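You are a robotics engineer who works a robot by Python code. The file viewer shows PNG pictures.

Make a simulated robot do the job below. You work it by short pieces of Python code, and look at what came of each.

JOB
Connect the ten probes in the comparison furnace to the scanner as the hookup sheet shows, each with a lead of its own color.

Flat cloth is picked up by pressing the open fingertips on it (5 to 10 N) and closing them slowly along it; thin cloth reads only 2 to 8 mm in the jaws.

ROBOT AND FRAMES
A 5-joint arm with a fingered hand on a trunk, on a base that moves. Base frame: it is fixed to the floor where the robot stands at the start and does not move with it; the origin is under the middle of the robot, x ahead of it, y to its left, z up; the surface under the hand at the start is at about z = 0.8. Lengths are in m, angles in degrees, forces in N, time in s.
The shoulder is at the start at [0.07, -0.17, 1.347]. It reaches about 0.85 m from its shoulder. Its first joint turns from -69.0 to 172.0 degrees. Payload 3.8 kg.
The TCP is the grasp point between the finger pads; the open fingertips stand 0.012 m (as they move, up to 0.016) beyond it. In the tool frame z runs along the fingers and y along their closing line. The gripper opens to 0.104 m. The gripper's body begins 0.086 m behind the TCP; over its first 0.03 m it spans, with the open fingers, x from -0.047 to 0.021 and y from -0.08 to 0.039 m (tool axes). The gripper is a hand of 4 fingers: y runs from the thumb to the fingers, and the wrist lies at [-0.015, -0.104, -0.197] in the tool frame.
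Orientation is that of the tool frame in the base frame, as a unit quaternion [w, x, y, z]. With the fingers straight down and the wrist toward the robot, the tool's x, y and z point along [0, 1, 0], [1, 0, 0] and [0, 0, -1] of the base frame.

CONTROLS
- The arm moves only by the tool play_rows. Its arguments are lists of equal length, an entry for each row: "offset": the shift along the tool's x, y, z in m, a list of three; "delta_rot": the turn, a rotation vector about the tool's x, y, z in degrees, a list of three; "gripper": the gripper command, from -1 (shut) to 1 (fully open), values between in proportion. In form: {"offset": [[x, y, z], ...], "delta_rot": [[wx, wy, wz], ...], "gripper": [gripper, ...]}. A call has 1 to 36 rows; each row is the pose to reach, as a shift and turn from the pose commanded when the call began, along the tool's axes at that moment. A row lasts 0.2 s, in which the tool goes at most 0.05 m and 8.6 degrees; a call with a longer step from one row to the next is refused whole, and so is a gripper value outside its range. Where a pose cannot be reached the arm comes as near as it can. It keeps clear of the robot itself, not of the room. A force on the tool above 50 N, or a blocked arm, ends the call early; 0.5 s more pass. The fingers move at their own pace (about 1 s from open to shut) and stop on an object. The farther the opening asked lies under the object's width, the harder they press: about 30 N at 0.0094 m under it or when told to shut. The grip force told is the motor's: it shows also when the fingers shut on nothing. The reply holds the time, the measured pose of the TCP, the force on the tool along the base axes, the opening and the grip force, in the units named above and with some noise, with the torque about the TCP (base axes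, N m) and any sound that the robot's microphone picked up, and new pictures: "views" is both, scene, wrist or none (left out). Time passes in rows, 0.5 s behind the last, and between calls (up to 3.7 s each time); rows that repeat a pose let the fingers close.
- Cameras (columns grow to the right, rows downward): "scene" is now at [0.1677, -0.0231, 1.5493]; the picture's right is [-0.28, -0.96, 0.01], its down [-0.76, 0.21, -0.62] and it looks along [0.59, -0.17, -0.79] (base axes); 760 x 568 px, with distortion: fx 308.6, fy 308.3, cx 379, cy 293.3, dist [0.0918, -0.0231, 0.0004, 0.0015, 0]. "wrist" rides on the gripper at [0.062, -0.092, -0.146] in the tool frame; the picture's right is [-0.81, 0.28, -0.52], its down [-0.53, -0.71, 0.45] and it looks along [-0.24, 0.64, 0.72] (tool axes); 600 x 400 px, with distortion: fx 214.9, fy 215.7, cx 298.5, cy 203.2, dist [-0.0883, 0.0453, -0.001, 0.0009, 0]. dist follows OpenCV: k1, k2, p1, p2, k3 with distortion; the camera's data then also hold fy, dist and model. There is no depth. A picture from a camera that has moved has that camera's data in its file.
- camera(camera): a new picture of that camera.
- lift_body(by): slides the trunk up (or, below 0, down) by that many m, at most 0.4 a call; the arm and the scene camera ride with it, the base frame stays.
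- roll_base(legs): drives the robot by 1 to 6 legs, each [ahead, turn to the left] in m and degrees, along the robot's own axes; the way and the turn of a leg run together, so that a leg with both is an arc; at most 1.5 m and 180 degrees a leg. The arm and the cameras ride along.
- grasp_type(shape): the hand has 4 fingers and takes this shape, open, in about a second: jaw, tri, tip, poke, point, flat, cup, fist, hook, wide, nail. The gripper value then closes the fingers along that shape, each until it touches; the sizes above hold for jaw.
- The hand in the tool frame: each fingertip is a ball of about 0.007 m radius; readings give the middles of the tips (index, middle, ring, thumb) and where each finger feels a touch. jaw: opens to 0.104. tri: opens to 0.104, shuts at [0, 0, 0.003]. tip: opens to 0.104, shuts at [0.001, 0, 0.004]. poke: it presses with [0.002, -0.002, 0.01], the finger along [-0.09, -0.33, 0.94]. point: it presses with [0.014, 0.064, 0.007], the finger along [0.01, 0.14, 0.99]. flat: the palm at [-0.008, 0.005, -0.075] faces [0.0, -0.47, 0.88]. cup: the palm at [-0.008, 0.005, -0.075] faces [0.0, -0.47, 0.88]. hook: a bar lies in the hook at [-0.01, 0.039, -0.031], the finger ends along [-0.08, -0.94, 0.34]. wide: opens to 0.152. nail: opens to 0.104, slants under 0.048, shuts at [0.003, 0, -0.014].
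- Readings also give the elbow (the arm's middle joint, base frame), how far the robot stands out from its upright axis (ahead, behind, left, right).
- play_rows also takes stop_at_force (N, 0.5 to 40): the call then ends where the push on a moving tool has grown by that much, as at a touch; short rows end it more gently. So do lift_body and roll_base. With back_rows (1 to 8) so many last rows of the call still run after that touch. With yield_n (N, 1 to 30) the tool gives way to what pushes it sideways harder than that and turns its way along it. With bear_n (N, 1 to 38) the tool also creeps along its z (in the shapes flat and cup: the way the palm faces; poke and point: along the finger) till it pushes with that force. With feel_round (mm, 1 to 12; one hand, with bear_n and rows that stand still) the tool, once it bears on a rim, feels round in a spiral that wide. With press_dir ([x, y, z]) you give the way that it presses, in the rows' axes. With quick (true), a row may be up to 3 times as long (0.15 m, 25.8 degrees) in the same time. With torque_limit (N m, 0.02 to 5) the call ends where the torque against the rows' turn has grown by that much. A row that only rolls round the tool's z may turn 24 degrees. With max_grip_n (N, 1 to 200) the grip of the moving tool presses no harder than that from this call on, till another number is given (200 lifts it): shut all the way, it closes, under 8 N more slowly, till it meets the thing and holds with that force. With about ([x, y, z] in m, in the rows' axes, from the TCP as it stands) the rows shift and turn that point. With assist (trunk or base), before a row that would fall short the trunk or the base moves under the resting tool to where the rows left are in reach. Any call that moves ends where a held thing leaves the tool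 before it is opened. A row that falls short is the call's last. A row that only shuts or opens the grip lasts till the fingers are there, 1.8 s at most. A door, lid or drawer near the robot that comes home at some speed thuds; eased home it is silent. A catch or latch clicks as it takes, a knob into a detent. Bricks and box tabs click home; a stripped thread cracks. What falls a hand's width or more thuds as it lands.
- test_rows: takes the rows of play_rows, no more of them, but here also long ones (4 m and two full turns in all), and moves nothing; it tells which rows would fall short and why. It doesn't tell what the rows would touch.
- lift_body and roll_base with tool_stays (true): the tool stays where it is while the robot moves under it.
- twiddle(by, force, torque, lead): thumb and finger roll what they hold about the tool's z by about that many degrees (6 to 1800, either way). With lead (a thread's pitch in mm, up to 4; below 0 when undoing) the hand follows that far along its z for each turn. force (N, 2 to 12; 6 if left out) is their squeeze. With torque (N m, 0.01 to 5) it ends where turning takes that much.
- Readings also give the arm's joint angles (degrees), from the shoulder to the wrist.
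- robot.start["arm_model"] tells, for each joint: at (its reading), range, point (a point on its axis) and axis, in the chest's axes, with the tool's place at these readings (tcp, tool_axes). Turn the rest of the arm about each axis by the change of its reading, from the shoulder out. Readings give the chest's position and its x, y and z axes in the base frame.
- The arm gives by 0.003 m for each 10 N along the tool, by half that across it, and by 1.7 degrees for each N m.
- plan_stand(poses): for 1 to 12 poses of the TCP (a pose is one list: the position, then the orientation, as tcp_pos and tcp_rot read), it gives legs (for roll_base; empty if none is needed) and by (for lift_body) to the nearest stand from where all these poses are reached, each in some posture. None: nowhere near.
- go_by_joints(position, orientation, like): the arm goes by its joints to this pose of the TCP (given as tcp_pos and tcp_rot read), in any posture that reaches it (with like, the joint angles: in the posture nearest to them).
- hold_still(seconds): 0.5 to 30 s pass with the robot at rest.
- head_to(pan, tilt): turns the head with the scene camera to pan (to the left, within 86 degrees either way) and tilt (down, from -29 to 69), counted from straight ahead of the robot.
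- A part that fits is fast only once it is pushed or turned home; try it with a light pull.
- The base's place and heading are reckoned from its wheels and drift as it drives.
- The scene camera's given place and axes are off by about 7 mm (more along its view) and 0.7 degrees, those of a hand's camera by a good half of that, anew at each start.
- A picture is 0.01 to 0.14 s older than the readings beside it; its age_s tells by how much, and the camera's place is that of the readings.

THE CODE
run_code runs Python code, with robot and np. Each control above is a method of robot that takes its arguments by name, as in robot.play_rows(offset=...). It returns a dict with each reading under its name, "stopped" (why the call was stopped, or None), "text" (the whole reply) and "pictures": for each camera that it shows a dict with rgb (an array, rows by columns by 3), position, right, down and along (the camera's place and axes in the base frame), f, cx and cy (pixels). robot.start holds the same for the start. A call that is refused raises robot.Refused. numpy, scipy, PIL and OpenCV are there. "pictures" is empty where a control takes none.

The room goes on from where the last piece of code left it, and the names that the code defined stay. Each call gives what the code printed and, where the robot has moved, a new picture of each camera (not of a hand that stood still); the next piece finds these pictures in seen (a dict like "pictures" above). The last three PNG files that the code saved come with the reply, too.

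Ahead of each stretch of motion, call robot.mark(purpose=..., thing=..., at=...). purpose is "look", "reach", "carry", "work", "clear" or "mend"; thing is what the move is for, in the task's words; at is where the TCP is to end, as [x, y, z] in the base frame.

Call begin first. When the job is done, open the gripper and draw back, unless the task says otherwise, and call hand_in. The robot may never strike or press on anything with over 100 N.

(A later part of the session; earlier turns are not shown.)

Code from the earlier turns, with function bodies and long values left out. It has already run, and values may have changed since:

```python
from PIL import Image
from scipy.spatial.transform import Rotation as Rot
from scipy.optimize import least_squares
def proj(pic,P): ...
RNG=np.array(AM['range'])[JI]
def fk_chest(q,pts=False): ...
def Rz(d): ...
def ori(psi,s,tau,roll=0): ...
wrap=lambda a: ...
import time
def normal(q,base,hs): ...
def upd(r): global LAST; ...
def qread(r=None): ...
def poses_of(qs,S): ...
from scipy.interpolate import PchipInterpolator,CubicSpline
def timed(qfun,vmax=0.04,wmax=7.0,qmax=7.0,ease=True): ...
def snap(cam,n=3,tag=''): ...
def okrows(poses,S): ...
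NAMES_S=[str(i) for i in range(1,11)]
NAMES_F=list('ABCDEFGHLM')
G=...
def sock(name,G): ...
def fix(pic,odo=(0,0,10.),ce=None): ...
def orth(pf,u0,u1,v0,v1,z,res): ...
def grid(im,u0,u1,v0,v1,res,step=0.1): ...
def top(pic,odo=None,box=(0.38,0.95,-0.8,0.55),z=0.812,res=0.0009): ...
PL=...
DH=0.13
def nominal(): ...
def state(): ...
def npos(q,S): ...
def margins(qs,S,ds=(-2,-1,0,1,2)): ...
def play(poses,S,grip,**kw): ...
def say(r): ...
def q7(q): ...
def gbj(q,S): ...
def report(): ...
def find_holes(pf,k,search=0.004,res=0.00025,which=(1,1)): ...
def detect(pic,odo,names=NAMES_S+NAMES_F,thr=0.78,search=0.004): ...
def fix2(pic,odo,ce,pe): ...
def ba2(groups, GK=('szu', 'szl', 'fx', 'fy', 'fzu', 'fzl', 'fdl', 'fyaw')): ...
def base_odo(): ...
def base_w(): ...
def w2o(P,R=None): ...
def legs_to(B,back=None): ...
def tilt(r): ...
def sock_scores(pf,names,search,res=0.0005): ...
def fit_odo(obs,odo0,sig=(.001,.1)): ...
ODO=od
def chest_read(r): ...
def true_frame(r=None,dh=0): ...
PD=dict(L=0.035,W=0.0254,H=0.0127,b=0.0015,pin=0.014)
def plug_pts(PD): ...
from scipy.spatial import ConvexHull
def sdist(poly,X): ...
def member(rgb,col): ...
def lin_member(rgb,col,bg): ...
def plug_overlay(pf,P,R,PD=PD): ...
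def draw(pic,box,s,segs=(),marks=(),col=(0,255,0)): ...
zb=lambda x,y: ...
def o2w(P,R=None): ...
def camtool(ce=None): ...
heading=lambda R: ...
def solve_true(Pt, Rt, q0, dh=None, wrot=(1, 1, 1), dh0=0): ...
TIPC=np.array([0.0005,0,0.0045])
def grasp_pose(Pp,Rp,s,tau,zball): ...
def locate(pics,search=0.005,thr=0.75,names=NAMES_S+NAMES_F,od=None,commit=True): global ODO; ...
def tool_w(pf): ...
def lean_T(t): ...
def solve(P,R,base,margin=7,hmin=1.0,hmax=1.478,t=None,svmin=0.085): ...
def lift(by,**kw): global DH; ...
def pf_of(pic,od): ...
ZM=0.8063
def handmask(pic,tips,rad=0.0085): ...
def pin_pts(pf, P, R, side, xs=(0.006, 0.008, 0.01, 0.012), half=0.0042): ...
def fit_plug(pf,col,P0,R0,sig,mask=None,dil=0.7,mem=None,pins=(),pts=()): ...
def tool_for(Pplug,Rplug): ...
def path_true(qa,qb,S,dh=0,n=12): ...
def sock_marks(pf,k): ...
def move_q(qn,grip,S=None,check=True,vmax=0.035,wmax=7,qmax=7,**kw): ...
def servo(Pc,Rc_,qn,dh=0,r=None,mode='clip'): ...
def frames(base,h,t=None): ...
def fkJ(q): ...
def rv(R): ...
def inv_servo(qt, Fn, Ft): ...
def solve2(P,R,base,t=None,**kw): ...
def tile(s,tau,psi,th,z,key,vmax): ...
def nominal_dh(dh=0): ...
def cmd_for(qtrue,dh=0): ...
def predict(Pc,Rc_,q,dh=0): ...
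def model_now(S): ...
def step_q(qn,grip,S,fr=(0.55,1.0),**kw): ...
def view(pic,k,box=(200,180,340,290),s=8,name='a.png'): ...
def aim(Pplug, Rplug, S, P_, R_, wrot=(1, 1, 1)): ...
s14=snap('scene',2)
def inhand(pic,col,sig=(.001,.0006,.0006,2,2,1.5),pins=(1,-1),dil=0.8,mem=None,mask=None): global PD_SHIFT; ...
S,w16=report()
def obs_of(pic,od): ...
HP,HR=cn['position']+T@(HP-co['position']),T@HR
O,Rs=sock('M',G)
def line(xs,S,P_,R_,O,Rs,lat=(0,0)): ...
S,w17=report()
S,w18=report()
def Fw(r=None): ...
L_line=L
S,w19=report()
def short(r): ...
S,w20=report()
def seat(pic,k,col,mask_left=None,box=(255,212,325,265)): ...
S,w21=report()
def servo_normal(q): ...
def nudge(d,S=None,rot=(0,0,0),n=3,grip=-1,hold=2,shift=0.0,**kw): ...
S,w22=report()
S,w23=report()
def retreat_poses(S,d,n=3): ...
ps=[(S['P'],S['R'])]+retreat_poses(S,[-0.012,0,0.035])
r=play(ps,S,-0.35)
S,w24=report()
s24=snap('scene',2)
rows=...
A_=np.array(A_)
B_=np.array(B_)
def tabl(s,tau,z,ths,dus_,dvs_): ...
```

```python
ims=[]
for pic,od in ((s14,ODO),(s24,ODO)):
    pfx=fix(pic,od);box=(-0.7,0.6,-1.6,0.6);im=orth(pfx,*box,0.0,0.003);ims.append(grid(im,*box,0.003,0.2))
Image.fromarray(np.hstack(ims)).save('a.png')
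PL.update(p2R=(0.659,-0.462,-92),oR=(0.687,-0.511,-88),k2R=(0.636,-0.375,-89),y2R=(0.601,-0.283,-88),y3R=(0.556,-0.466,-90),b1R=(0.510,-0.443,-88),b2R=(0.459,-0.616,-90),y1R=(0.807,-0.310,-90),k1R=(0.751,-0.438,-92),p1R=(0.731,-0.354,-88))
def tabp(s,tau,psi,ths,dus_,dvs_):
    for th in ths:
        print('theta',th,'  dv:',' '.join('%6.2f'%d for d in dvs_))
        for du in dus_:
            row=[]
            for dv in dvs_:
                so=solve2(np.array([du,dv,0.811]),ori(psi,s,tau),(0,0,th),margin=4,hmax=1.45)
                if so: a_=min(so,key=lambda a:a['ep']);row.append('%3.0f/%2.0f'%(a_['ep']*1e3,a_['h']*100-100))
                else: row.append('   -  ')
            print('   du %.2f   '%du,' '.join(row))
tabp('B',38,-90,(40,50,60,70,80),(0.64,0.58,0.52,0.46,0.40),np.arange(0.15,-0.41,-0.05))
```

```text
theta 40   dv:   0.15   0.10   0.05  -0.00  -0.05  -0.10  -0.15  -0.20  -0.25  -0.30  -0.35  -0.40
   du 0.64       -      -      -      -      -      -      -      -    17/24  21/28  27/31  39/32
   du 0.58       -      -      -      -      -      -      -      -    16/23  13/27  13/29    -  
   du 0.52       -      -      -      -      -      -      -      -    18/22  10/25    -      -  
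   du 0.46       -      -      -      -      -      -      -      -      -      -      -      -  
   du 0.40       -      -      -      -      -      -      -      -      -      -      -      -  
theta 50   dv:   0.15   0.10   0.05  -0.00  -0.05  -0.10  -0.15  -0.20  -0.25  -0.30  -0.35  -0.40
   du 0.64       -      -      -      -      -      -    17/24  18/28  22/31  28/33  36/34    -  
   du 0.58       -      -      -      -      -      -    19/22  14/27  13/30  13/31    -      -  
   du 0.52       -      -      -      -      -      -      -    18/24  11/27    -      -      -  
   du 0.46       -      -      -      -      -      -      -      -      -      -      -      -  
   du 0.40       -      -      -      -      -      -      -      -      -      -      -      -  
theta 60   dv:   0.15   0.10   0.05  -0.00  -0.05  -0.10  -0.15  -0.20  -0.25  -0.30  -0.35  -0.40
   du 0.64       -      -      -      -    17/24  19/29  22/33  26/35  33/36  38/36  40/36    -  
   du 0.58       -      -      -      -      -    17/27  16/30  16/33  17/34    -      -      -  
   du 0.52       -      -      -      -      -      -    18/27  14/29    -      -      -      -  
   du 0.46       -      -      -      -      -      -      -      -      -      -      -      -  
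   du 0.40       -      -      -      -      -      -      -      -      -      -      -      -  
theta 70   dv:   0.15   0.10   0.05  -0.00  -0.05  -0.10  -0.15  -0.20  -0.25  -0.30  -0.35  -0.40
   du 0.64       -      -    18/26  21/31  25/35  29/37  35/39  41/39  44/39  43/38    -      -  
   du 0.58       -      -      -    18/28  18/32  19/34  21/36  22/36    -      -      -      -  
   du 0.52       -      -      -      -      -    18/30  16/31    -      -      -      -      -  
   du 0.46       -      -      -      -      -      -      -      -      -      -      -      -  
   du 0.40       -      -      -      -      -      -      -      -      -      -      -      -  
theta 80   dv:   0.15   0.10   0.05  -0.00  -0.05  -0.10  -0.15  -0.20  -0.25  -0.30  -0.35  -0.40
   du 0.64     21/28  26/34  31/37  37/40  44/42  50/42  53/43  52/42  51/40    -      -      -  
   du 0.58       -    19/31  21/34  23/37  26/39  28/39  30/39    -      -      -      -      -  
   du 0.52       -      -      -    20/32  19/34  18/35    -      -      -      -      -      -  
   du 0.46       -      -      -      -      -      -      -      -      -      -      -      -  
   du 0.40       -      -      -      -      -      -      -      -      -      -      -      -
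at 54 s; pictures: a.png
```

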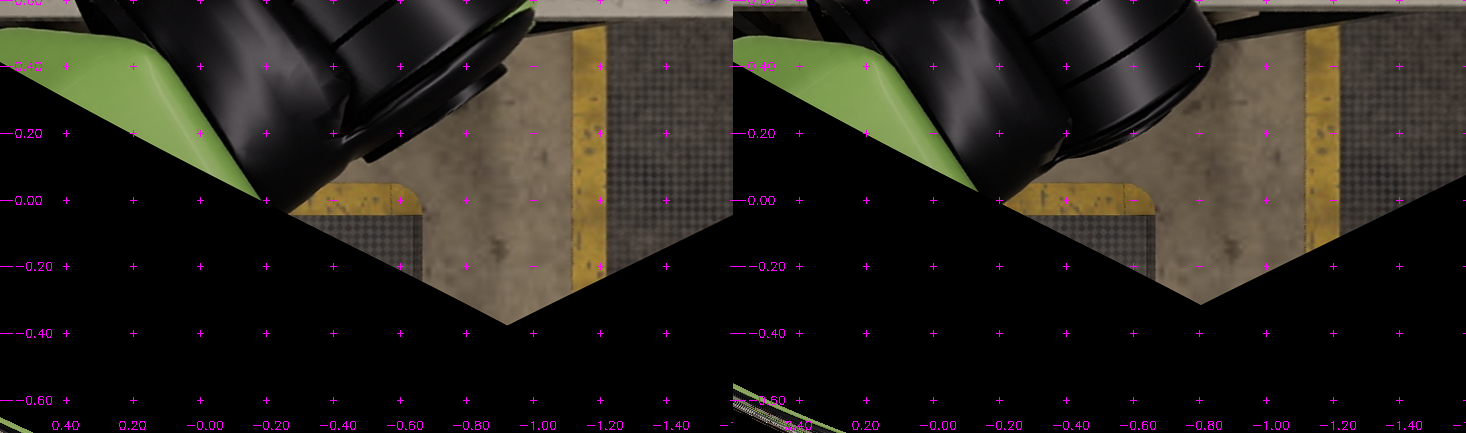

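```python
STEP=0.025
def table(s,tau,psi,z,du_rng,dv_rng,ths):
    T={};R=ori(psi,s,tau)
    for th in ths:
        for i in range(round(du_rng[0]/STEP),round(du_rng[1]/STEP)+1):
            for j in range(round(dv_rng[0]/STEP),round(dv_rng[1]/STEP)+1):
                so=solve2(np.array([i*STEP,j*STEP,z]),R,(0,0,th),margin=3,hmax=1.47)
                if so: T[i,j,th]=min(so,key=lambda a:a['ep']+(0.003*a['ru'] if psi==0 else 0))
    return T
t0=time.time();TAUB=38
TP_B=table('B',TAUB,-90,0.811,(0.47,0.72),(-0.38,0.30),range(45,96,5));print(len(TP_B),time.time()-t0)
TI_B=table('B',TAUB,0,0.85,(0.65,0.76),(0.02,0.36),range(45,81,5));print(len(TI_B),time.time()-t0)
for th in (55,60,65,70,75):
    print(th)
    for i in (29,28,27):
        print('  %.3f'%(i*STEP),' '.join(('%2.0f/%3.1f/%2.0f/%.2f'%(a['ep']*1e3,min(a['ru'],9.9),a['h']*100-100,np.linalg.norm(a['n'][3:])/np.linalg.norm(a['n'][:3])) if a else '      -       ') for j in range(13,3,-1) for a in [TI_B.get((i,j,th))]))
```

```text
1271 13.463568925857544
376 16.30271887779236
55
  0.725       -              -              -        16/1.1/ 7/0.47 14/1.2/ 8/0.38 12/1.3/10/0.30 10/1.6/12/0.23  9/2.1/14/0.17  8/3.0/16/0.11  9/5.0/18/0.07
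  0.700       -              -              -        15/0.9/ 8/0.49 12/0.9/ 9/0.39  9/1.0/11/0.30  7/1.1/13/0.23  5/1.5/15/0.17  5/2.2/17/0.11  6/3.5/19/0.08
  0.675       -              -              -        13/0.7/ 9/0.53 10/0.7/10/0.41  6/0.6/11/0.31  3/0.7/13/0.23  1/0.8/15/0.17  2/1.3/17/0.12  3/2.1/20/0.10
60
  0.725       -        21/1.0/ 9/0.53 18/1.0/10/0.44 16/1.1/12/0.35 13/1.2/13/0.27 11/1.5/15/0.20 10/2.1/17/0.14 10/3.5/19/0.09 12/5.2/21/0.07 14/4.8/24/0.09
  0.700       -        19/0.8/11/0.57 16/0.8/11/0.47 13/0.8/12/0.37 10/0.8/14/0.28  8/1.0/15/0.20  6/1.4/17/0.14  7/2.2/20/0.10  9/3.0/22/0.09 12/2.9/26/0.12
  0.675       -        19/0.7/12/0.63 15/0.6/12/0.51 11/0.6/13/0.39  7/0.5/14/0.30  4/0.5/16/0.21  3/0.6/18/0.15  4/1.2/20/0.11  6/1.8/23/0.12  9/2.0/27/0.16
65
  0.725 22/1.0/12/0.49 20/1.0/13/0.40 17/1.1/14/0.32 14/1.2/16/0.24 12/1.6/17/0.17 12/2.5/19/0.10 13/3.9/22/0.07 15/3.5/25/0.10 17/2.9/28/0.15 20/2.7/31/0.20
  0.700 21/0.8/13/0.54 18/0.8/14/0.44 14/0.7/15/0.34 11/0.8/16/0.25  9/0.9/18/0.17  9/1.4/20/0.11 10/2.2/23/0.10 12/2.2/26/0.14 16/2.1/30/0.21 19/2.1/34/0.27
  0.675 20/0.7/14/0.59 16/0.6/15/0.48 12/0.5/15/0.37  8/0.4/16/0.27  5/0.3/18/0.18  5/0.5/20/0.12  7/1.1/23/0.12 10/1.4/27/0.19 15/1.6/32/0.28 19/1.7/36/0.36
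70
  0.725 21/1.0/15/0.37 18/1.1/17/0.28 15/1.3/18/0.20 14/1.9/20/0.13 15/3.1/22/0.08 16/2.8/25/0.11 18/2.3/28/0.18 22/2.1/32/0.25 25/2.1/36/0.31 29/2.2/40/0.35
  0.700 19/0.8/16/0.40 15/0.7/17/0.31 12/0.7/18/0.21 11/1.0/20/0.13 11/1.6/23/0.10 13/1.7/26/0.15 17/1.6/30/0.24 21/1.7/35/0.34 26/1.8/40/0.41 30/1.9/43/0.44
  0.675 17/0.6/17/0.45 12/0.4/17/0.34  9/0.3/19/0.23  8/0.2/20/0.14  8/0.6/23/0.12 11/1.0/27/0.20 16/1.3/32/0.34 23/1.5/39/0.48 29/1.7/45/0.54       -       
75
  0.725 19/1.2/19/0.24 17/1.5/20/0.15 17/2.6/22/0.09 18/2.5/25/0.11 20/1.9/28/0.19 23/1.8/33/0.30 27/1.8/38/0.38 32/2.0/42/0.42 36/2.2/45/0.42       -       
  0.700 16/0.7/19/0.26 14/0.8/21/0.16 14/1.3/23/0.10 15/1.3/26/0.15 18/1.4/30/0.27 23/1.5/36/0.42 30/1.7/43/0.52       -              -              -       
  0.675 14/0.4/19/0.29 11/0.2/21/0.18 10/0.3/23/0.12 12/0.7/26/0.20 18/1.2/33/0.40 30/1.5/46/0.64       -              -              -              -
at 54 s; pictures: none, as the robot has not moved
```

```python
LEGS_XY=[(0.455,0.46),(0.455,0.525),(0.455,0.57),(0.455,0.635),(0.455,-0.79),(0.455,-0.855)]
BPOLY=np.array([(0.275,0.125),(0.14,0.26),(0.12,0.312),(-0.12,0.312),(-0.2,0.25),(-0.275,0.15),(-0.275,-0.15),(-0.2,-0.25),(-0.12,-0.312),(0.12,-0.312),(0.14,-0.26),(0.275,-0.125)])
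_H=ConvexHull(BPOLY).equations
def leg_clear(b):
    X=(np.array(LEGS_XY)-b[:2])@Rz(b[2])[:2,:2];return (X@_H[:,:2].T+_H[:,2]).max(1).min()
ratio=lambda a:np.linalg.norm(a['n'][3:])/np.linalg.norm(a['n'][:3])
def cands(T,uv,kind,dpsi=0,umax=0.176):
    out=[]
    for (i,j,th),a_ in T.items():
        nb=[T.get(k) for k in ((i+1,j,th),(i-1,j,th),(i,j+1,th),(i,j-1,th))]
        if any(x is None for x in nb): continue
        d=Rz(dpsi)[:2,:2]@[i*STEP,j*STEP];b=np.array([uv[0]-d[0],uv[1]-d[1],th+dpsi])
        if b[0]>umax or leg_clear(b)<0.045: continue
        ep=np.mean([x['ep'] for x in nb])*1e3
        if kind=='pick': c=max(0,ep-18)*0.35+max(0,9-a_['m'])*0.4+max(0,a_['h']-1.42)*50
        else: c=max(0,ep-(11 if kind=='insB' else 17))*0.7+max(0,np.mean([x['ru'] for x in nb])-1.3)*2.5+max(0,0.26-ratio(a_))*15+max(0,8-a_['m'])*0.4
        out.append((b,c,a_))
    out.sort(key=lambda x:x[1]);return out[:450]
def drive_cost(A,B,hold):
    d=B[None,:,:2]-A[:,None,:2];L=np.linalg.norm(d,axis=2);ph=np.degrees(np.arctan2(d[...,1],d[...,0]));ta=A[:,None,2];tb=B[None,:,2]
    turn=np.minimum(abs(wrap(ph-ta))+abs(wrap(ph-tb)),abs(wrap(ph+180-ta))+abs(wrap(ph+180-tb)))
    near=L<0.014;turn=np.where(near,abs(tb-ta),turn);extra=turn-abs(tb-ta)
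    return np.where(near&(abs(tb-ta)<1.5),0,1.0+np.where(near,0,0.5))+turn*0.03+extra*(0.15 if hold else 0.05)+L*4
def chain(steps,b0,h0):
    A=np.array([b0]);H=np.array([h0]);C=np.zeros(1);back=[]
    for name,cs,hold in steps:
        B=np.array([c[0] for c in cs]);h=np.array([c[2]['h'] for c in cs]);dh=abs(h[None]-H[:,None])
        M=C[:,None]+drive_cost(A,B,hold)+dh*(14 if hold else 4)+np.array([c[1] for c in cs])[None]
        back.append(M.argmin(0));C=M.min(0);A=B;H=h
    k=C.argmin();out=[]
    for (name,cs,hold),bk in zip(steps[::-1],back[::-1]): out.append((name,)+cs[k]);k=bk[k]
    for name,b,c,a_ in out[::-1]: print('%-4s'%name,b.round(3),'cost %.1f e %.0f h %.3f ru %.1f ratio %.2f'%(c,a_['ep']*1e3,a_['h'],a_['ru'],ratio(a_)),a_['q'].round())
    return out[::-1]
def stepsR(pairs):
    st_=[]
    for k,nm in pairs:
        if k: st_.append((k,cands(TP_B,np.array(PL[k][:2]),'pick',PL[k][2]+90),False))
        st_.append((nm,cands(TI_B,sock(nm,G)[0][:2]-[0.029,0],'insB'),True))
    return st_
ORDER_R=[('y1R','9'),('y2R','7'),('p2R','8'),('b1R','10'),('b2R','6'),('p1R','5'),('k1R','4'),('oR','2'),('k2R','1'),('y3R','3')]
CH=chain(stepsR(ORDER_R),(0.06,0.1,100),1.3)
```

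```text
y1R  [ 0.132 -0.36  70.   ] cost 0.9 e 20 h 1.266 ru 0.2 ratio 0.40 [  -9.   50.   92. -102.   57.]
9    [ 0.13  -0.372 50.   ] cost 1.3 e 9 h 1.082 ru 1.7 ratio 0.25 [-40. 129. 104. -15.  74.]
y2R  [-0.039 -0.581 92.   ] cost 0.8 e 20 h 1.273 ru 0.0 ratio 0.38 [   5.   48.   72. -105.   61.]
7    [ 0.155 -0.297 55.   ] cost 0.5 e 7 h 1.125 ru 1.1 ratio 0.23 [-42. 122. 109. -24.  71.]
p2R  [ 0.165 -0.295 63.   ] cost 0.4 e 18 h 1.276 ru 2.0 ratio 0.35 [ -58.   58.  126. -102.   94.]
8    [ 0.13  -0.347 55.   ] cost 1.3 e 10 h 1.117 ru 1.6 ratio 0.23 [-42. 122. 104. -19.  71.]
b1R  [-0.13  -0.741 92.   ] cost 0.8 e 20 h 1.273 ru 0.0 ratio 0.38 [   5.   48.   72. -105.   61.]
10   [ 0.155 -0.422 50.   ] cost 0.4 e 6 h 1.093 ru 1.3 ratio 0.24 [-40. 128. 110. -21.  74.]
b2R  [-0.066 -0.666 85.   ] cost 0.9 e 20 h 1.349 ru 1.7 ratio 0.43 [ -35.   42.  105. -105.   86.]
6    [ 0.155 -0.297 60.   ] cost 0.0 e 10 h 1.136 ru 0.8 ratio 0.28 [-45. 123. 107. -27.  75.]
p1R  [ 0.131 -0.375 72.   ] cost 0.1 e 18 h 1.291 ru 1.0 ratio 0.39 [ -25.   49.  106. -105.   69.]
5    [ 0.13  -0.372 45.   ] cost 1.6 e 7 h 1.037 ru 1.9 ratio 0.27 [-36. 136. 104.  -9.  78.]
k1R  [ 0.154 -0.342 58.   ] cost 0.0 e 17 h 1.256 ru 0.9 ratio 0.37 [ -25.   53.  113. -105.   64.]
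4    [ 0.155 -0.347 50.   ] cost 0.4 e 6 h 1.093 ru 1.3 ratio 0.24 [-40. 128. 110. -21.  74.]
oR   [ 0.156 -0.354 57.   ] cost 0.0 e 18 h 1.258 ru 1.5 ratio 0.34 [ -47.   61.  125. -102.   80.]
2    [ 0.155 -0.347 65.   ] cost 0.3 e 11 h 1.161 ru 0.8 ratio 0.25 [-46. 116. 105. -29.  72.]
k2R  [ 0.136 -0.384 86.   ] cost 1.1 e 21 h 1.341 ru 1.9 ratio 0.42 [ -46.   42.  111. -104.   93.]
1    [ 0.155 -0.272 60.   ] cost 0.0 e 10 h 1.136 ru 0.8 ratio 0.28 [-45. 123. 107. -27.  75.]
y3R  [ 0.056 -0.466 85.   ] cost 1.1 e 21 h 1.341 ru 1.9 ratio 0.42 [ -46.   42.  111. -104.   93.]
3    [ 0.155 -0.322 55.   ] cost 0.5 e 7 h 1.125 ru 1.1 ratio 0.23 [-42. 122. 109. -24.  71.]
at 54 s; pictures: none, as the robot has not moved
```

```python
HS_=np.array([(0,.024,.004,.0085),(.002,.037,-.018,.011),(.004,.038,-.045,.012),(0,-.024,.003,.0085),(0,-.04,-.02,.012),(.003,-.048,-.05,.016),(.003,-.045,-.08,.02),(-.011,.008,-.026,.01),(-.028,.008,-.031,.01),(-.033,.015,-.06,.013),(-.012,.005,-.085,.035),(-.012,-.035,-.11,.038),(-.015,-.071,-.153,.042),(-.015,-.104,-.197,.05),(.062,-.092,-.146,.028)])
PLUGGED={'M':'p'}
def boxes():
    B={'table':((0.41,-0.9,0),(1.2,1.5,0.8)),'scanner':((0.884,-0.305,0.8),(1.05,0,0.98)),'furnace':((0.93,0.03,0.8),(1.1,0.335,0.985)),'upper':((0.888,0.068,0.895),(0.93,0.298,0.917)),'lower':((0.848,0.043,0.835),(0.93,0.273,0.857)),'sheet':((0.835,-0.87,0.8),(1.0,-0.40,1.06))}
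    for k in PLUGGED:
        O_=sock(k,G)[0];B['plug'+k]=(O_+[-0.046,-0.0127,-0.0064],O_+[0,0.0127,0.0064])
    return B
def clearance(P,R,hold=False,skip=()):
    X=np.c_[P+HS_[:,:3]@R.T,HS_[:,3]]
    if hold: X=np.r_[X,[np.r_[P+R@(HP+HR@np.array(a)),0.0065] for a in ((0.009,0.004,0),(0.009,-0.004,0),(-0.005,.007,0),(-0.005,-.007,0),(-0.03,0,0))]]
    out={}
    for k,(lo,hi) in boxes().items():
        if k in skip: continue
        d=np.maximum(np.maximum(np.array(lo)-X[:,:3],X[:,:3]-np.array(hi)),0);d=np.linalg.norm(d,axis=1)-X[:,3];out[k]=(d.min(),int(d.argmin()))
    return out
def worst(poses,hold=False,skip=(),n=3):
    W_={}
    for i,(P,R) in enumerate(poses):
        for k,(d,j) in clearance(P,R,hold,skip).items():
            if k not in W_ or d<W_[k][0]: W_[k]=(d,j,i)
    return [(k,round(v[0]*1e3),v[1],v[2]) for k,v in sorted(W_.items(),key=lambda x:x[1][0])[:n]]
def true_path(qs,S,dh=0):
    out=[];es=[]
    for q,(P,R) in zip(qs,poses_of(qs,S)):
        Pt_,Rt_,_=predict(P+[0,0,dh],R,q,dh);out.append(o2w(Pt_,Rt_));es.append(np.linalg.norm(P+[0,0,dh]-Pt_))
    return out,np.array(es)
def base_path(legs,b=None):
    b=(base_w() if b is None else np.array(b)).astype(float).copy();out=[b.copy()]
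    for L,T_ in legs:
        n=max(2,int(abs(L)/0.02+abs(T_)/2))
        for _ in range(n):
            a_=np.radians(b[2]+T_/n/2);b=b+[L/n*np.cos(a_),L/n*np.sin(a_),T_/n];out.append(b.copy())
    return np.array(out)
def ride(P,R,bp):
    Q0_=Rz(bp[0][2]);Pl=Q0_.T@(P-[bp[0][0],bp[0][1],0]);Rl=Q0_.T@R
    return [(Rz(b[2])@Pl+[b[0],b[1],0],Rz(b[2])@Rl) for b in bp]
def legs_smart(B,b=None):
    b=base_w() if b is None else np.array(b);d=np.array(B[:2])-b[:2];L=np.linalg.norm(d)
    if L<0.014: return [[0.,float(B[2]-b[2])]] if abs(B[2]-b[2])>1.2 else []
    ph=np.degrees(np.arctan2(d[1],d[0]));c=[abs(wrap(x-b[2]))+abs(wrap(x-B[2])) for x in (ph,ph+180)];sg=1 if c[0]<=c[1] else -1
    ph=b[2]+float(wrap(ph+(0 if sg>0 else 180)-b[2]));a1,a2=ph-b[2],B[2]-ph
    if a1*a2>0:
        h=np.sign(a1)*min(abs(a1),abs(a2));arc=L*np.radians(h)/np.sin(np.radians(h));lg=[[0,a1-h],[sg*arc,2*h],[0,a2-h]]
    else: lg=[[0,a1],[sg*L,0],[0,a2]]
    return [[float(x),float(y)] for x,y in lg if abs(x)>1e-4 or abs(y)>0.4]
def hs_now(): return 1.3466+DH
def q_at(Pw,Rw,B,h,q0,wrot=(1,1,1)):
    Fn,Ft=frames(B,h)
    def f(q):
        p1,R1=fk_chest(q);return np.r_[Ft[0]+Ft[1]@p1-Pw,0.03*np.array(wrot)*rv(Rw.T@Ft[1]@R1),np.clip(RNG[:,0]+5-q,0,None)*0.003,np.clip(q-RNG[:,1]+5,0,None)*0.003]
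    s=least_squares(f,q0,xtol=1e-10,ftol=1e-12);qn,ep,er,_=inv_servo(s.x,Fn,Ft);return qn,s.x,ep,np.degrees(s.fun[3:6]/0.03)
name,Bp,_,a_=CH[0];dh=a_['h']-hs_now()
qh,qht,ep,e2=q_at(np.array([0.76,-0.31,0.91]),ori(-90,'B',TAUB),Bp,a_['h'],a_['q']);print(dh,qh,qht,ep,e2)
S=state();qs=timed(lambda t:S['q']+(qh-S['q'])*t);tp,es=true_path(qs,S,dh);print(len(qs),(es*1e3).round(),worst(tp),okrows(poses_of(qs,S),S),tp[-1][0])
lg1=[[-0.22,64.]];bp=base_path(lg1);lg=lg1+legs_smart(Bp,bp[-1]);bp=base_path(lg);rp=ride(*tp[-1],bp);print(lg,bp[-1],min(leg_clear(b) for b in bp),worst(rp),np.array([x[0] for x in rp[::8]]))
```

```text
0.051018478293024305 [ -29.3122   65.4118  116.7257 -102.3307   72.6141] [ -30.6055   67.5033  124.811  -110.7165   74.2665] 0.016439867522599686 [-19.6241   1.6764  -4.1774]
15 [23. 22. 21. 20. 20. 19. 19. 19. 19. 18. 18. 18. 18. 18. 18.] [('plugM', 59, 3, 3), ('upper', 65, 3, 0), ('scanner', 68, 0, 0)] None [ 0.6921 -0.0103  0.9094]
[[-0.22, 64.0], [-0.4965395191715386, -0.8197773077952206], [0.0, -26.980152979008096]] [ 0.132 -0.36  70.   ] 0.05168968902435256 [('plugM', 77, 0, 8), ('scanner', 81, 1, 81), ('table', 93, 3, 0)] [[ 0.6921 -0.0103  0.9094]
 [ 0.7178  0.0818  0.9094]
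 [ 0.724   0.1772  0.9094]
 [ 0.7103  0.2719  0.9094]
 [ 0.6775  0.3617  0.9094]
 [ 0.6268  0.4428  0.9094]
 [ 0.6179  0.3703  0.9094]
 [ 0.6402  0.2103  0.9094]
 [ 0.6617  0.0502  0.9094]
 [ 0.7142 -0.1113  0.9094]
 [ 0.761  -0.2881  0.9094]]
at 54 s; pictures: scene, wrist
```

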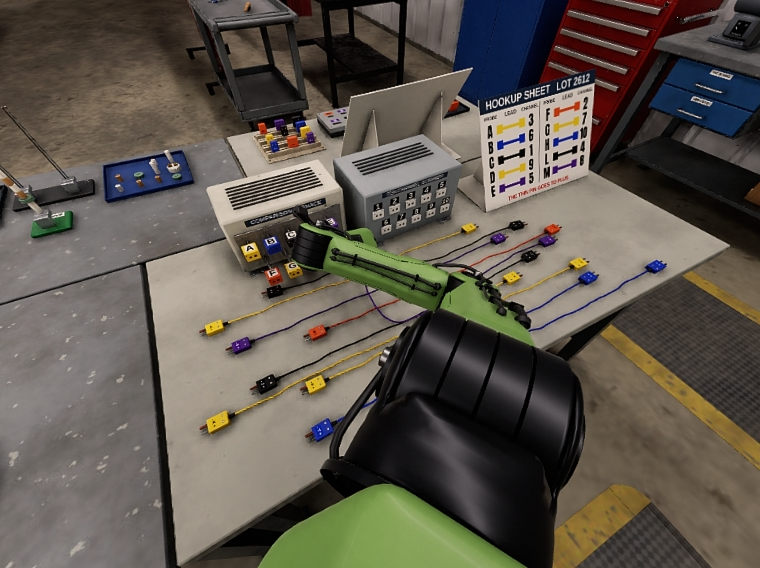

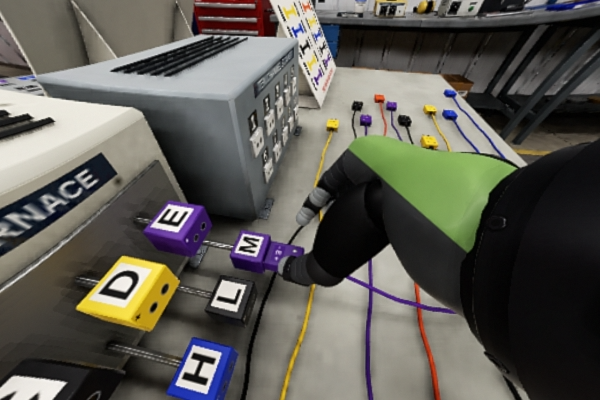

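```python
robot.mark(purpose='reach',thing='right plug of the far yellow lead (D to 9)',at=w2o([0.807,-0.31,0.81]).tolist())
r=lift(dh);short(r)
r=move_q(qh,-0.35,vmax=0.04)
def drive(lg):
    r=upd(robot.roll_base(legs=lg));print('drove',np.round(lg,3).tolist(),r['stopped'],'tilt',tilt(r).round(2),'F',Fw(r));return r
if r is not None and not ('out of reach' in r['text']):
    r=drive(lg)
S,w25=report();s25=snap('scene',2)
def coarse(pic,od=None,rng=0.05,step=0.004,names=NAMES_S+NAMES_F,dyaw=(-3,-2,-1,0,1,2,3)):
    # brute force: where do the known light socket faces and dark labels fit best
    od=ODO if od is None else od;g=pic['rgb'].astype(np.float32).mean(2);best_=[]
    pts=[];w=[]
    for k in NAMES_S:
        O_,R=sock(k,G)
        for d,ww in (((0,0.011,0.005),1),((0,-0.011,0.005),1),((0,0.011,-0.006),1),((0,-0.011,-0.006),1),((0.005,0.009,0.022),-1),((0.005,-0.009,0.022),-1),((0.005,0.025,0),-0.6),((0.005,-0.025,0),-0.6),((0.005,0,-0.018),-0.8)):
            pts.append(O_+d);w.append(ww)
    pts=np.array(pts);w=np.array(w);b=base_odo()
    for dy in dyaw:
        o2=od+[0,0,dy];o2[:2]+=(Rz(od[2])[:2,:2]-Rz(o2[2])[:2,:2])@b[:2];pf=fix(pic,o2)
        for a in np.arange(-rng,rng+1e-6,step):
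            for c in np.arange(-rng,rng+1e-6,step):
                uv=proj(pf,pts-[a,c,0]);ok=(uv[:,0]>1)&(uv[:,0]<g.shape[1]-2)&(uv[:,1]>1)&(uv[:,1]<g.shape[0]-2)
                if ok.sum()<20: continue
                v=g[np.round(uv[ok,1]).astype(int),np.round(uv[ok,0]).astype(int)];best_.append((np.corrcoef(v,w[ok])[0,1],o2+[a,c,0]))
    best_.sort(key=lambda x:-x[0]);print('coarse',round(best_[0][0],2),(best_[0][1]-od).round(3));return best_[0][1]
od=coarse(s25);(pf,ps_),obs=locate([w25,s25],od=od,search=0.008);print(base_w(),tool_w(pf)[0],[(o[0]['cam'][0],o[1]) for o in obs])
```

```text
t 55.7 F [ 0.1  0.2 -0.1] now [ 0.1  0.2 -0.1] T [-0.02, 0.01, -0.01] tilt [2.24 0.03] w 0.0351 0.0 [   1.4   51.6  109.1 -113.4  136.7] []
clock: 59.1 | tcp_pos: [0.6754, -0.1558, 0.9084] | wrist_force: [-0.2, -0.1, 0.1] | ft_torque: [0.02, 0.03, -0.01] | grip_width: 0.0351 | finger_force: 0.1 | fingertips: [[0.0014, 0.0236, 0.0035], [-0.0093, -0.0037, -0.0481], [-0.0247, -0.0067, -0.0555], [0.0001, -0.0253, 0.0032]] | joint angles: [-30.7, 67.2, 0.0, 123.9, 0.0, -109.5, 74.3] | joints allow a turn about the tool's z of: [0.0, 0.0] | robot x, y, heading: [0.2076, 0.2719, 22.9] | chest position: [0.2268, 0.2263, 1.2738] | stops so far: 7
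drove [[-0.22, 64.0], [-0.497, -0.82], [0.0, -26.98]] None tilt [2.24 0.02] F [ 0.7  0.  -0.2]
cmd [ 0.644  -0.4827  0.8987] q [ -29.7   65.5  116.9 -102.2   73. ] res [-0.2  1.3 -1.3] | cmd-true mm [-5.9 10.5 -8.9] deg [-0.22 -0.32  0.11] dq [-1.1  1.8  7.2 -7.5  1.4] n [ 0.12 -0.7   0.71]
coarse 0.93 [ 0.005 -0.006  2.   ]
locate n 21 odo [ 0.0053  0.0127 12.7171] rms 0.08 pe [[-0.27, -0.47, 2.03, 0.07, -0.08, 0.04], [0.27, 0.47, -0.47, -0.0, 0.0, -0.02]]
[ 0.1141 -0.3521 67.8495] [ 0.7477 -0.3257  0.9097] [('w', '3'), ('w', '4'), ('w', '5'), ('w', '7'), ('w', '8'), ('w', '9'), ('w', '10'), ('s', '1'), ('s', '2'), ('s', '3'), ('s', '4'), ('s', '5'), ('s', '6'), ('s', '7'), ('s', '8'), ('s', '9'), ('s', 'A'), ('s', 'D'), ('s', 'E'), ('s', 'F'), ('s', 'G')]
at 66 s; pictures: scene, wrist
```

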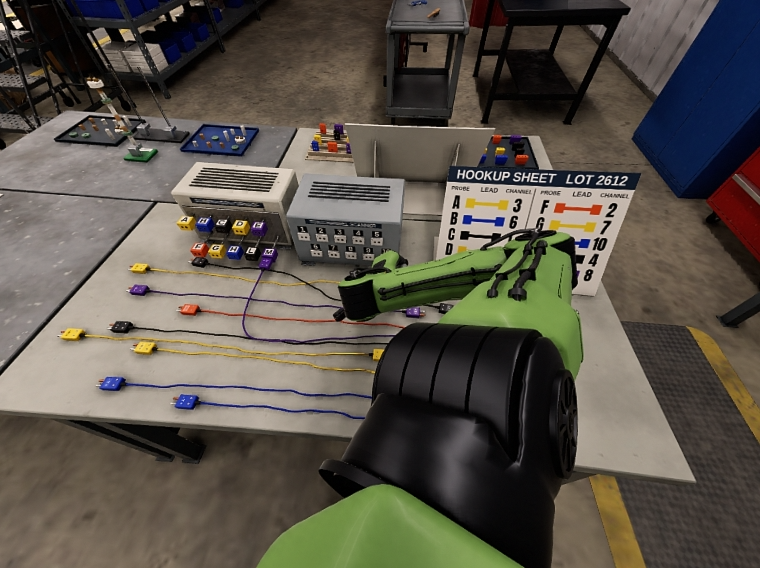

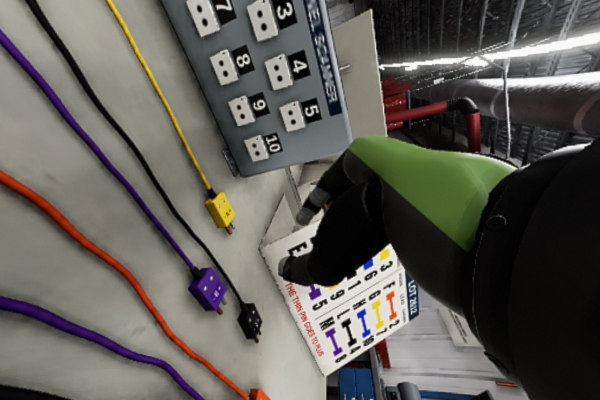

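```python
def locate(pics,search=0.005,thr=0.75,names=None,od=None,commit=True,quiet=False):
    global ODO
    names=[k for k in NAMES_S+NAMES_F if k not in PLUGGED] if names is None else names
    od=ODO.copy() if od is None else np.array(od,float);od0=od.copy()
    for it in range(2):
        obs=[(pic,k,uv) for pic in pics for k,uv,c,dx,dy in detect(pic,od,names,thr,search if it==0 else 0.003)]+[o for pic in pics for o in extra_obs(pic,od,search if it==0 else 0.003)]
        if len(obs)<2: print('locate: too few');return [fix(x,od0) for x in pics],obs
        od,pe,rms=fit_odo(obs,od0)
    used=[];[used.append(o[0]) for o in obs if not any(o[0] is x for x in used)]
    if not quiet: print('locate n',len(obs),'rms %.2f'%rms,'pe',np.round(pe*[1e3,1e3,1e3,1,1,1],1).tolist())
    if commit: ODO=od
    return [fix2(x,od,None,pe[[i for i,y in enumerate(used) if y is x][0]]) if any(y is x for y in used) else fix(x,od) for x in pics],obs
def extra_obs(pic,od,search): return []
def table_plug(pf,k,mask=True,mem=None,sig=(.006,.006,.0002,.2,.2,6)):
    u,v,psi=PL[k];R0=Rz(psi);P0=np.array([u,v,ZM])+R0[:,0]*0.0175
    hm=mask if isinstance(mask,np.ndarray) else handmask(pf,pf['read']['fingertips']) if (mask and pf['cam']=='wrist') else None
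    P,R,x,sd,rms=fit_plug(pf,k[0],P0,R0,sig,hm,dil=0.7,mem=mem)
    c=P-R[:,0]*0.0175;print(k,'centre',c[:2],'psi %.1f'%heading(R),'moved',((c[:2]-[u,v])*1e3).round(1),'sd',(sd[:2]*1e3).round(1),sd[5].round(1),'rms %.2f'%rms)
    PL[k]=(c[0],c[1],heading(R));return P,R
def around(pf,P,w=45,h=35):
    c=proj(pf,P);x0=int(np.clip(c[0]-w,0,pf['rgb'].shape[1]-2*w));y0=int(np.clip(c[1]-h,0,pf['rgb'].shape[0]-2*h));return (x0,y0,x0+2*w,y0+2*h)
def solve_w(Pt,Rt,q0,Wm,dh=0,pt=np.zeros(3),free_h=False):
    # tool point pt goes to Pt; turn error weighted by Wm (world axes)
    def f(x):
        c,Rch=true_frame(dh=x[5] if free_h else dh);p1,R1=fk_chest(x[:5]);P,R=o2w(c+Rch@p1,Rch@R1)
        return np.r_[P+R@pt-Pt,0.03*Wm@rv(R@Rt.T),np.clip(RNG[:,0]+2-x[:5],0,None)*0.003,np.clip(x[:5]-RNG[:,1]+2,0,None)*0.003]
    s=least_squares(f,np.r_[q0,dh],x_scale=[1]*5+[0.01],xtol=1e-11,ftol=1e-13,gtol=1e-13);x=s.x
    c,Rch=true_frame(dh=x[5] if free_h else dh);R=o2w(c,Rch@fk_chest(x[:5])[1])[1]
    return x[:5],(x[5] if free_h else dh),np.degrees(rv(R@Rt.T)),np.linalg.norm(s.fun[:3])
GRIPX=0.020;ZBALL=0.8078
def pick_q(k,up,bias=np.zeros(3),dh=0,free_h=False,q0=None,tau=None):
    u,v,psi=PL[k];s='A' if k[-1]=='L' else 'B';R=ori(psi,s,tau or (35 if s=='A' else TAUB));F=Rz(psi)
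    c=np.array([u,v,ZBALL+up])+F[:,0]*(0.0175-GRIPX)+bias
    q,dh,e,res=solve_w(c,R,qread() if q0 is None else q0,np.diag([1,0.4,2.5])@F.T,dh,TIPC,free_h);return q,dh,F.T@e,res
def spline(qs):
    qs=np.array(qs);d=np.r_[0,np.cumsum(np.maximum(abs(np.diff(qs,axis=0)).max(1),1e-3)**0.8)];f=PchipInterpolator(d/d[-1],qs,axis=0);return lambda t:f(t)
def move_via(qns,grip,S,hold=False,vmax=0.04,go=True,minclear=None,skip=(),**kw):
    qs=timed(spline([S['q']]+list(qns)),vmax,7.5,8.0);ps=poses_of(qs,S);tp,es=true_path(qs,S);wv=worst(tp,hold,skip);f=okrows(ps,S)
    rt=[ratio(dict(n=normal(q,(0,0,0),1.3)[0])) for q in qs]
    print('path rows',len(qs),'offset',(es*1e3).round().astype(int).tolist(),'min ratio %.2f'%min(rt),'clear',wv,f or '')
    if f or not go or (minclear is not None and wv[0][1]<minclear): print('NOT RUN');return None
    r=play(ps,S,grip,**kw);short(r);return r
Pp,Rp=table_plug(pf,'y1R');Image.fromarray(draw(w25,around(pf,Pp),8,plug_overlay(pf,Pp,Rp))).save('a.png')
for free in (False,True): print(pick_q('y1R',0,q0=a_['q'],free_h=free))
Pm,Rm,_=model_now(S);print('model-true',(Pm-tool_w(pf)[0])*1e3)
```

```text
y1R centre [ 0.8096 -0.3129] psi -90.4 moved [ 2.6 -2.9] sd [0.2 0.4] 0.9 rms 0.15
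(array([ -5.5898,  49.3887,  89.1458, -97.4975,  54.9732]), 0, array([-0.376 ,  2.6528,  0.0059]), np.float64(2.1679099697325774e-05))
(array([  -4.6893,   51.0976,   91.9671, -102.5461,   52.6012]), np.float64(-0.02757039734290236), array([-0.,  0., -0.]), np.float64(1.6653345369377348e-16))
model-true [-2.0801 -1.5943 -1.0097]
at 66 s; pictures: a.png
```

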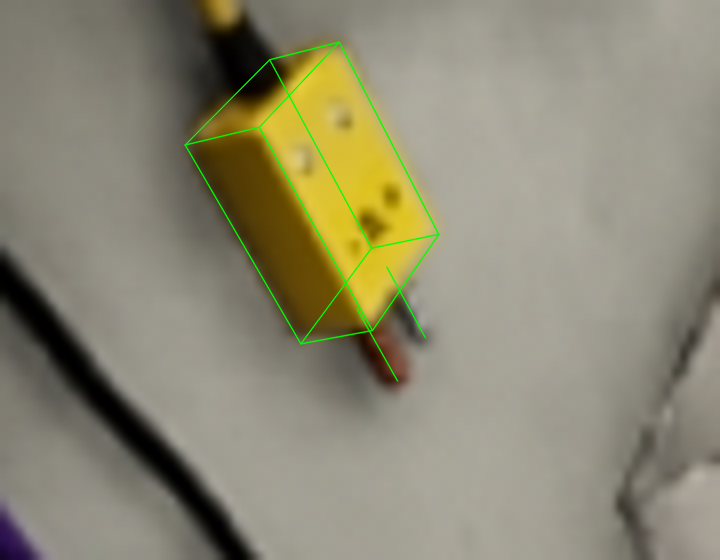

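```python
import inspect
S,w=report();sc=snap('scene',2)
Image.fromarray(sc['rgb']).resize((1520,1136),Image.BICUBIC).save('a.png');Image.fromarray(w['rgb']).resize((1200,800),Image.BICUBIC).save('b.png')
(pf,ps_),obs=locate([w,sc]);print(tool_w(pf)[0],model_now(S)[0],base_w(),hs_now(),qread())
print(TIPC,HP,HR,PD)
```

```text
cmd [ 0.644  -0.4827  0.8987] q [ -29.7   65.5  116.9 -102.2   73. ] res [-0.2  1.3 -1.3] | cmd-true mm [-5.9 10.5 -8.9] deg [-0.22 -0.32  0.11] dq [-1.1  1.8  7.2 -7.5  1.4] n [ 0.12 -0.7   0.71]
locate n 21 rms 0.08 pe [[-0.3, -0.5, 2.0, 0.1, -0.1, 0.0], [0.3, 0.5, -0.5, -0.0, 0.0, -0.0]]
[ 0.7477 -0.3257  0.9097] [ 0.7456 -0.3273  0.9087] [ 0.1141 -0.3521 67.8532] 1.2656131777832798 [ -30.8   67.3  124.1 -109.7   74.4]
[0.0005 0.     0.0045] [0.0112 0.0006 0.0135] [[ 0.8285  0.026   0.5594]
 [-0.0101 -0.9981  0.0613]
 [ 0.5599 -0.0564 -0.8267]] {'L': 0.035, 'W': 0.0254, 'H': 0.0127, 'b': 0.0015, 'pin': 0.014}
at 66 s; pictures: scene, wrist, a.png, b.png
```

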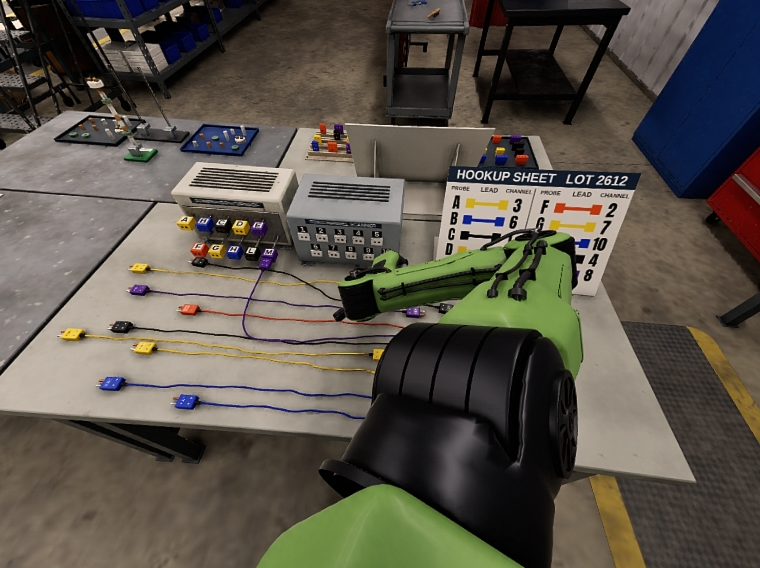

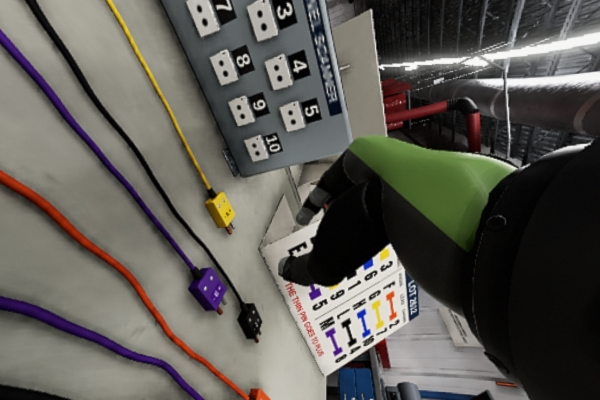

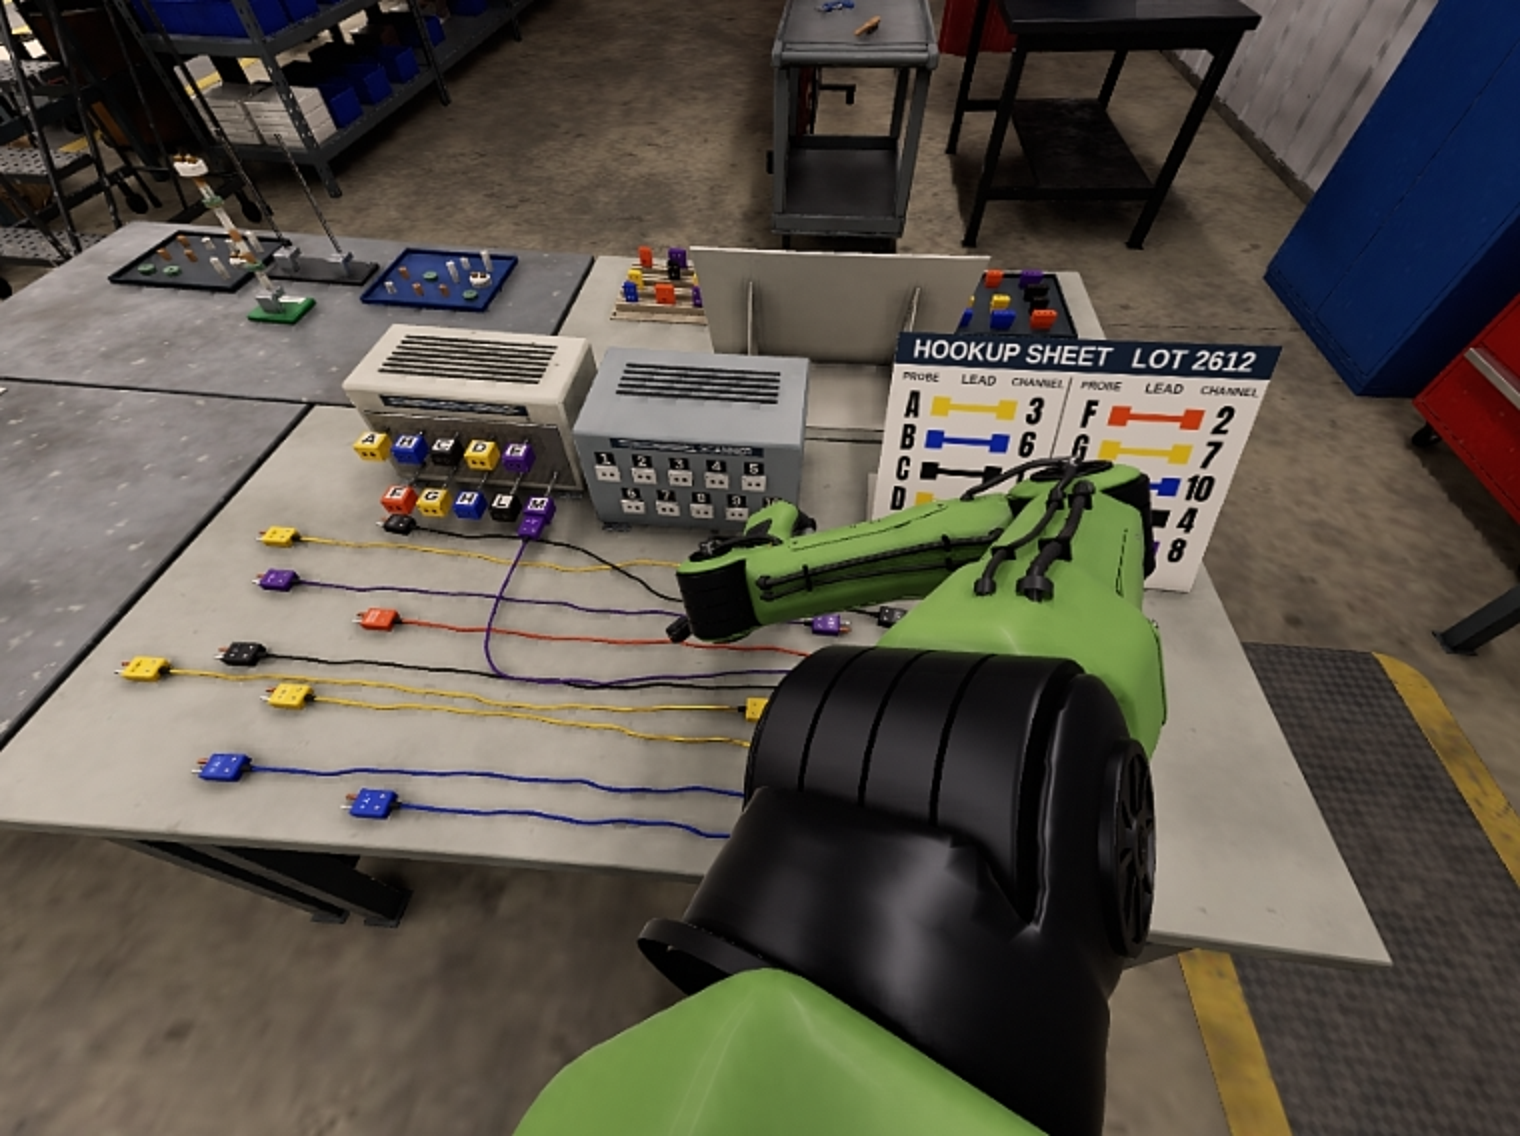

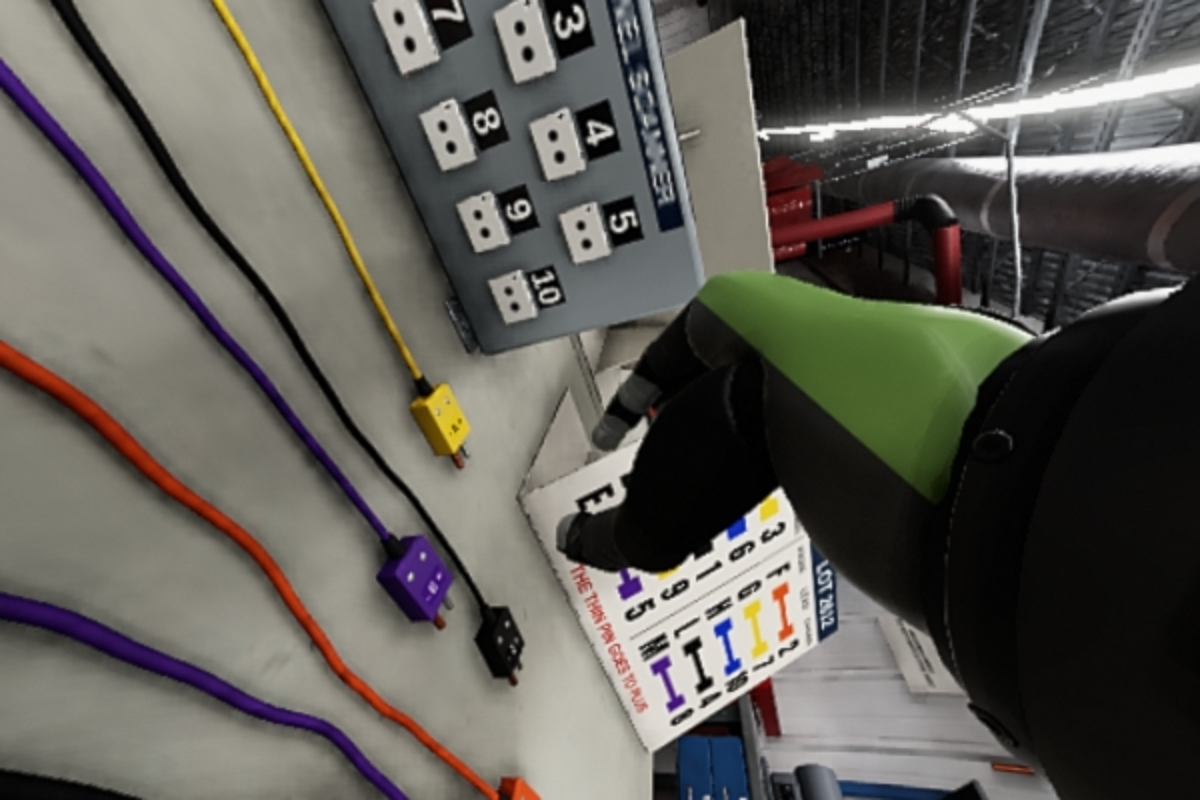

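```python
bias=model_now(S)[0]-tool_w(pf)[0];print(bias*1e3)
Pp,Rp=table_plug(pf,'y1R')
q2,_,e2,res=pick_q('y1R',0.016,bias,q0=np.array([-5.6,49.4,89.1,-97.5,55]));q1,_,e1,_=pick_q('y1R',0.055,bias+[-0.004,0,0],q0=q2)
print(q1,e1,q2,e2,res)
qn1,qn2=cmd_for(q1)[0],cmd_for(q2)[0];print(cmd_for(q2))
move_via([qn1,qn2],-0.35,S,go=False)
print(HS_.round(3))
```

```text
[-2.0664 -1.5911 -1.0119]
y1R centre [ 0.8096 -0.313 ] psi -90.4 moved [ 0. -0.] sd [0.2 0.4] 0.9 rms 0.16
[  -4.5679   52.6265   96.0709 -108.287    50.8757] [ 0.2946 -2.5117 -0.0108] [  -5.5982   50.3478   91.2963 -100.7014   54.0027] [-0.1379  1.0254  0.0028] 8.446885661865939e-06
(array([ -1.1849,  48.9441,  82.6963, -92.6815,  50.4208]), np.float64(0.02231194737189734), np.float64(2.2023723167479936))
path rows 7 offset [18, 17, 18, 19, 20, 22, 22] min ratio 0.32 clear [('table', 15, 0, 6), ('scanner', 26, 2, 6), ('sheet', 77, 0, 4)] 
NOT RUN
[[ 0.     0.024  0.004  0.008]
 [ 0.002  0.037 -0.018  0.011]
 [ 0.004  0.038 -0.045  0.012]
 [ 0.    -0.024  0.003  0.008]
 [ 0.    -0.04  -0.02   0.012]
 [ 0.003 -0.048 -0.05   0.016]
 [ 0.003 -0.045 -0.08   0.02 ]
 [-0.011  0.008 -0.026  0.01 ]
 [-0.028  0.008 -0.031  0.01 ]
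 [-0.033  0.015 -0.06   0.013]
 [-0.012  0.005 -0.085  0.035]
 [-0.012 -0.035 -0.11   0.038]
 [-0.015 -0.071 -0.153  0.042]
 [-0.015 -0.104 -0.197  0.05 ]
 [ 0.062 -0.092 -0.146  0.028]]
at 66 s; pictures: scene, wrist
```

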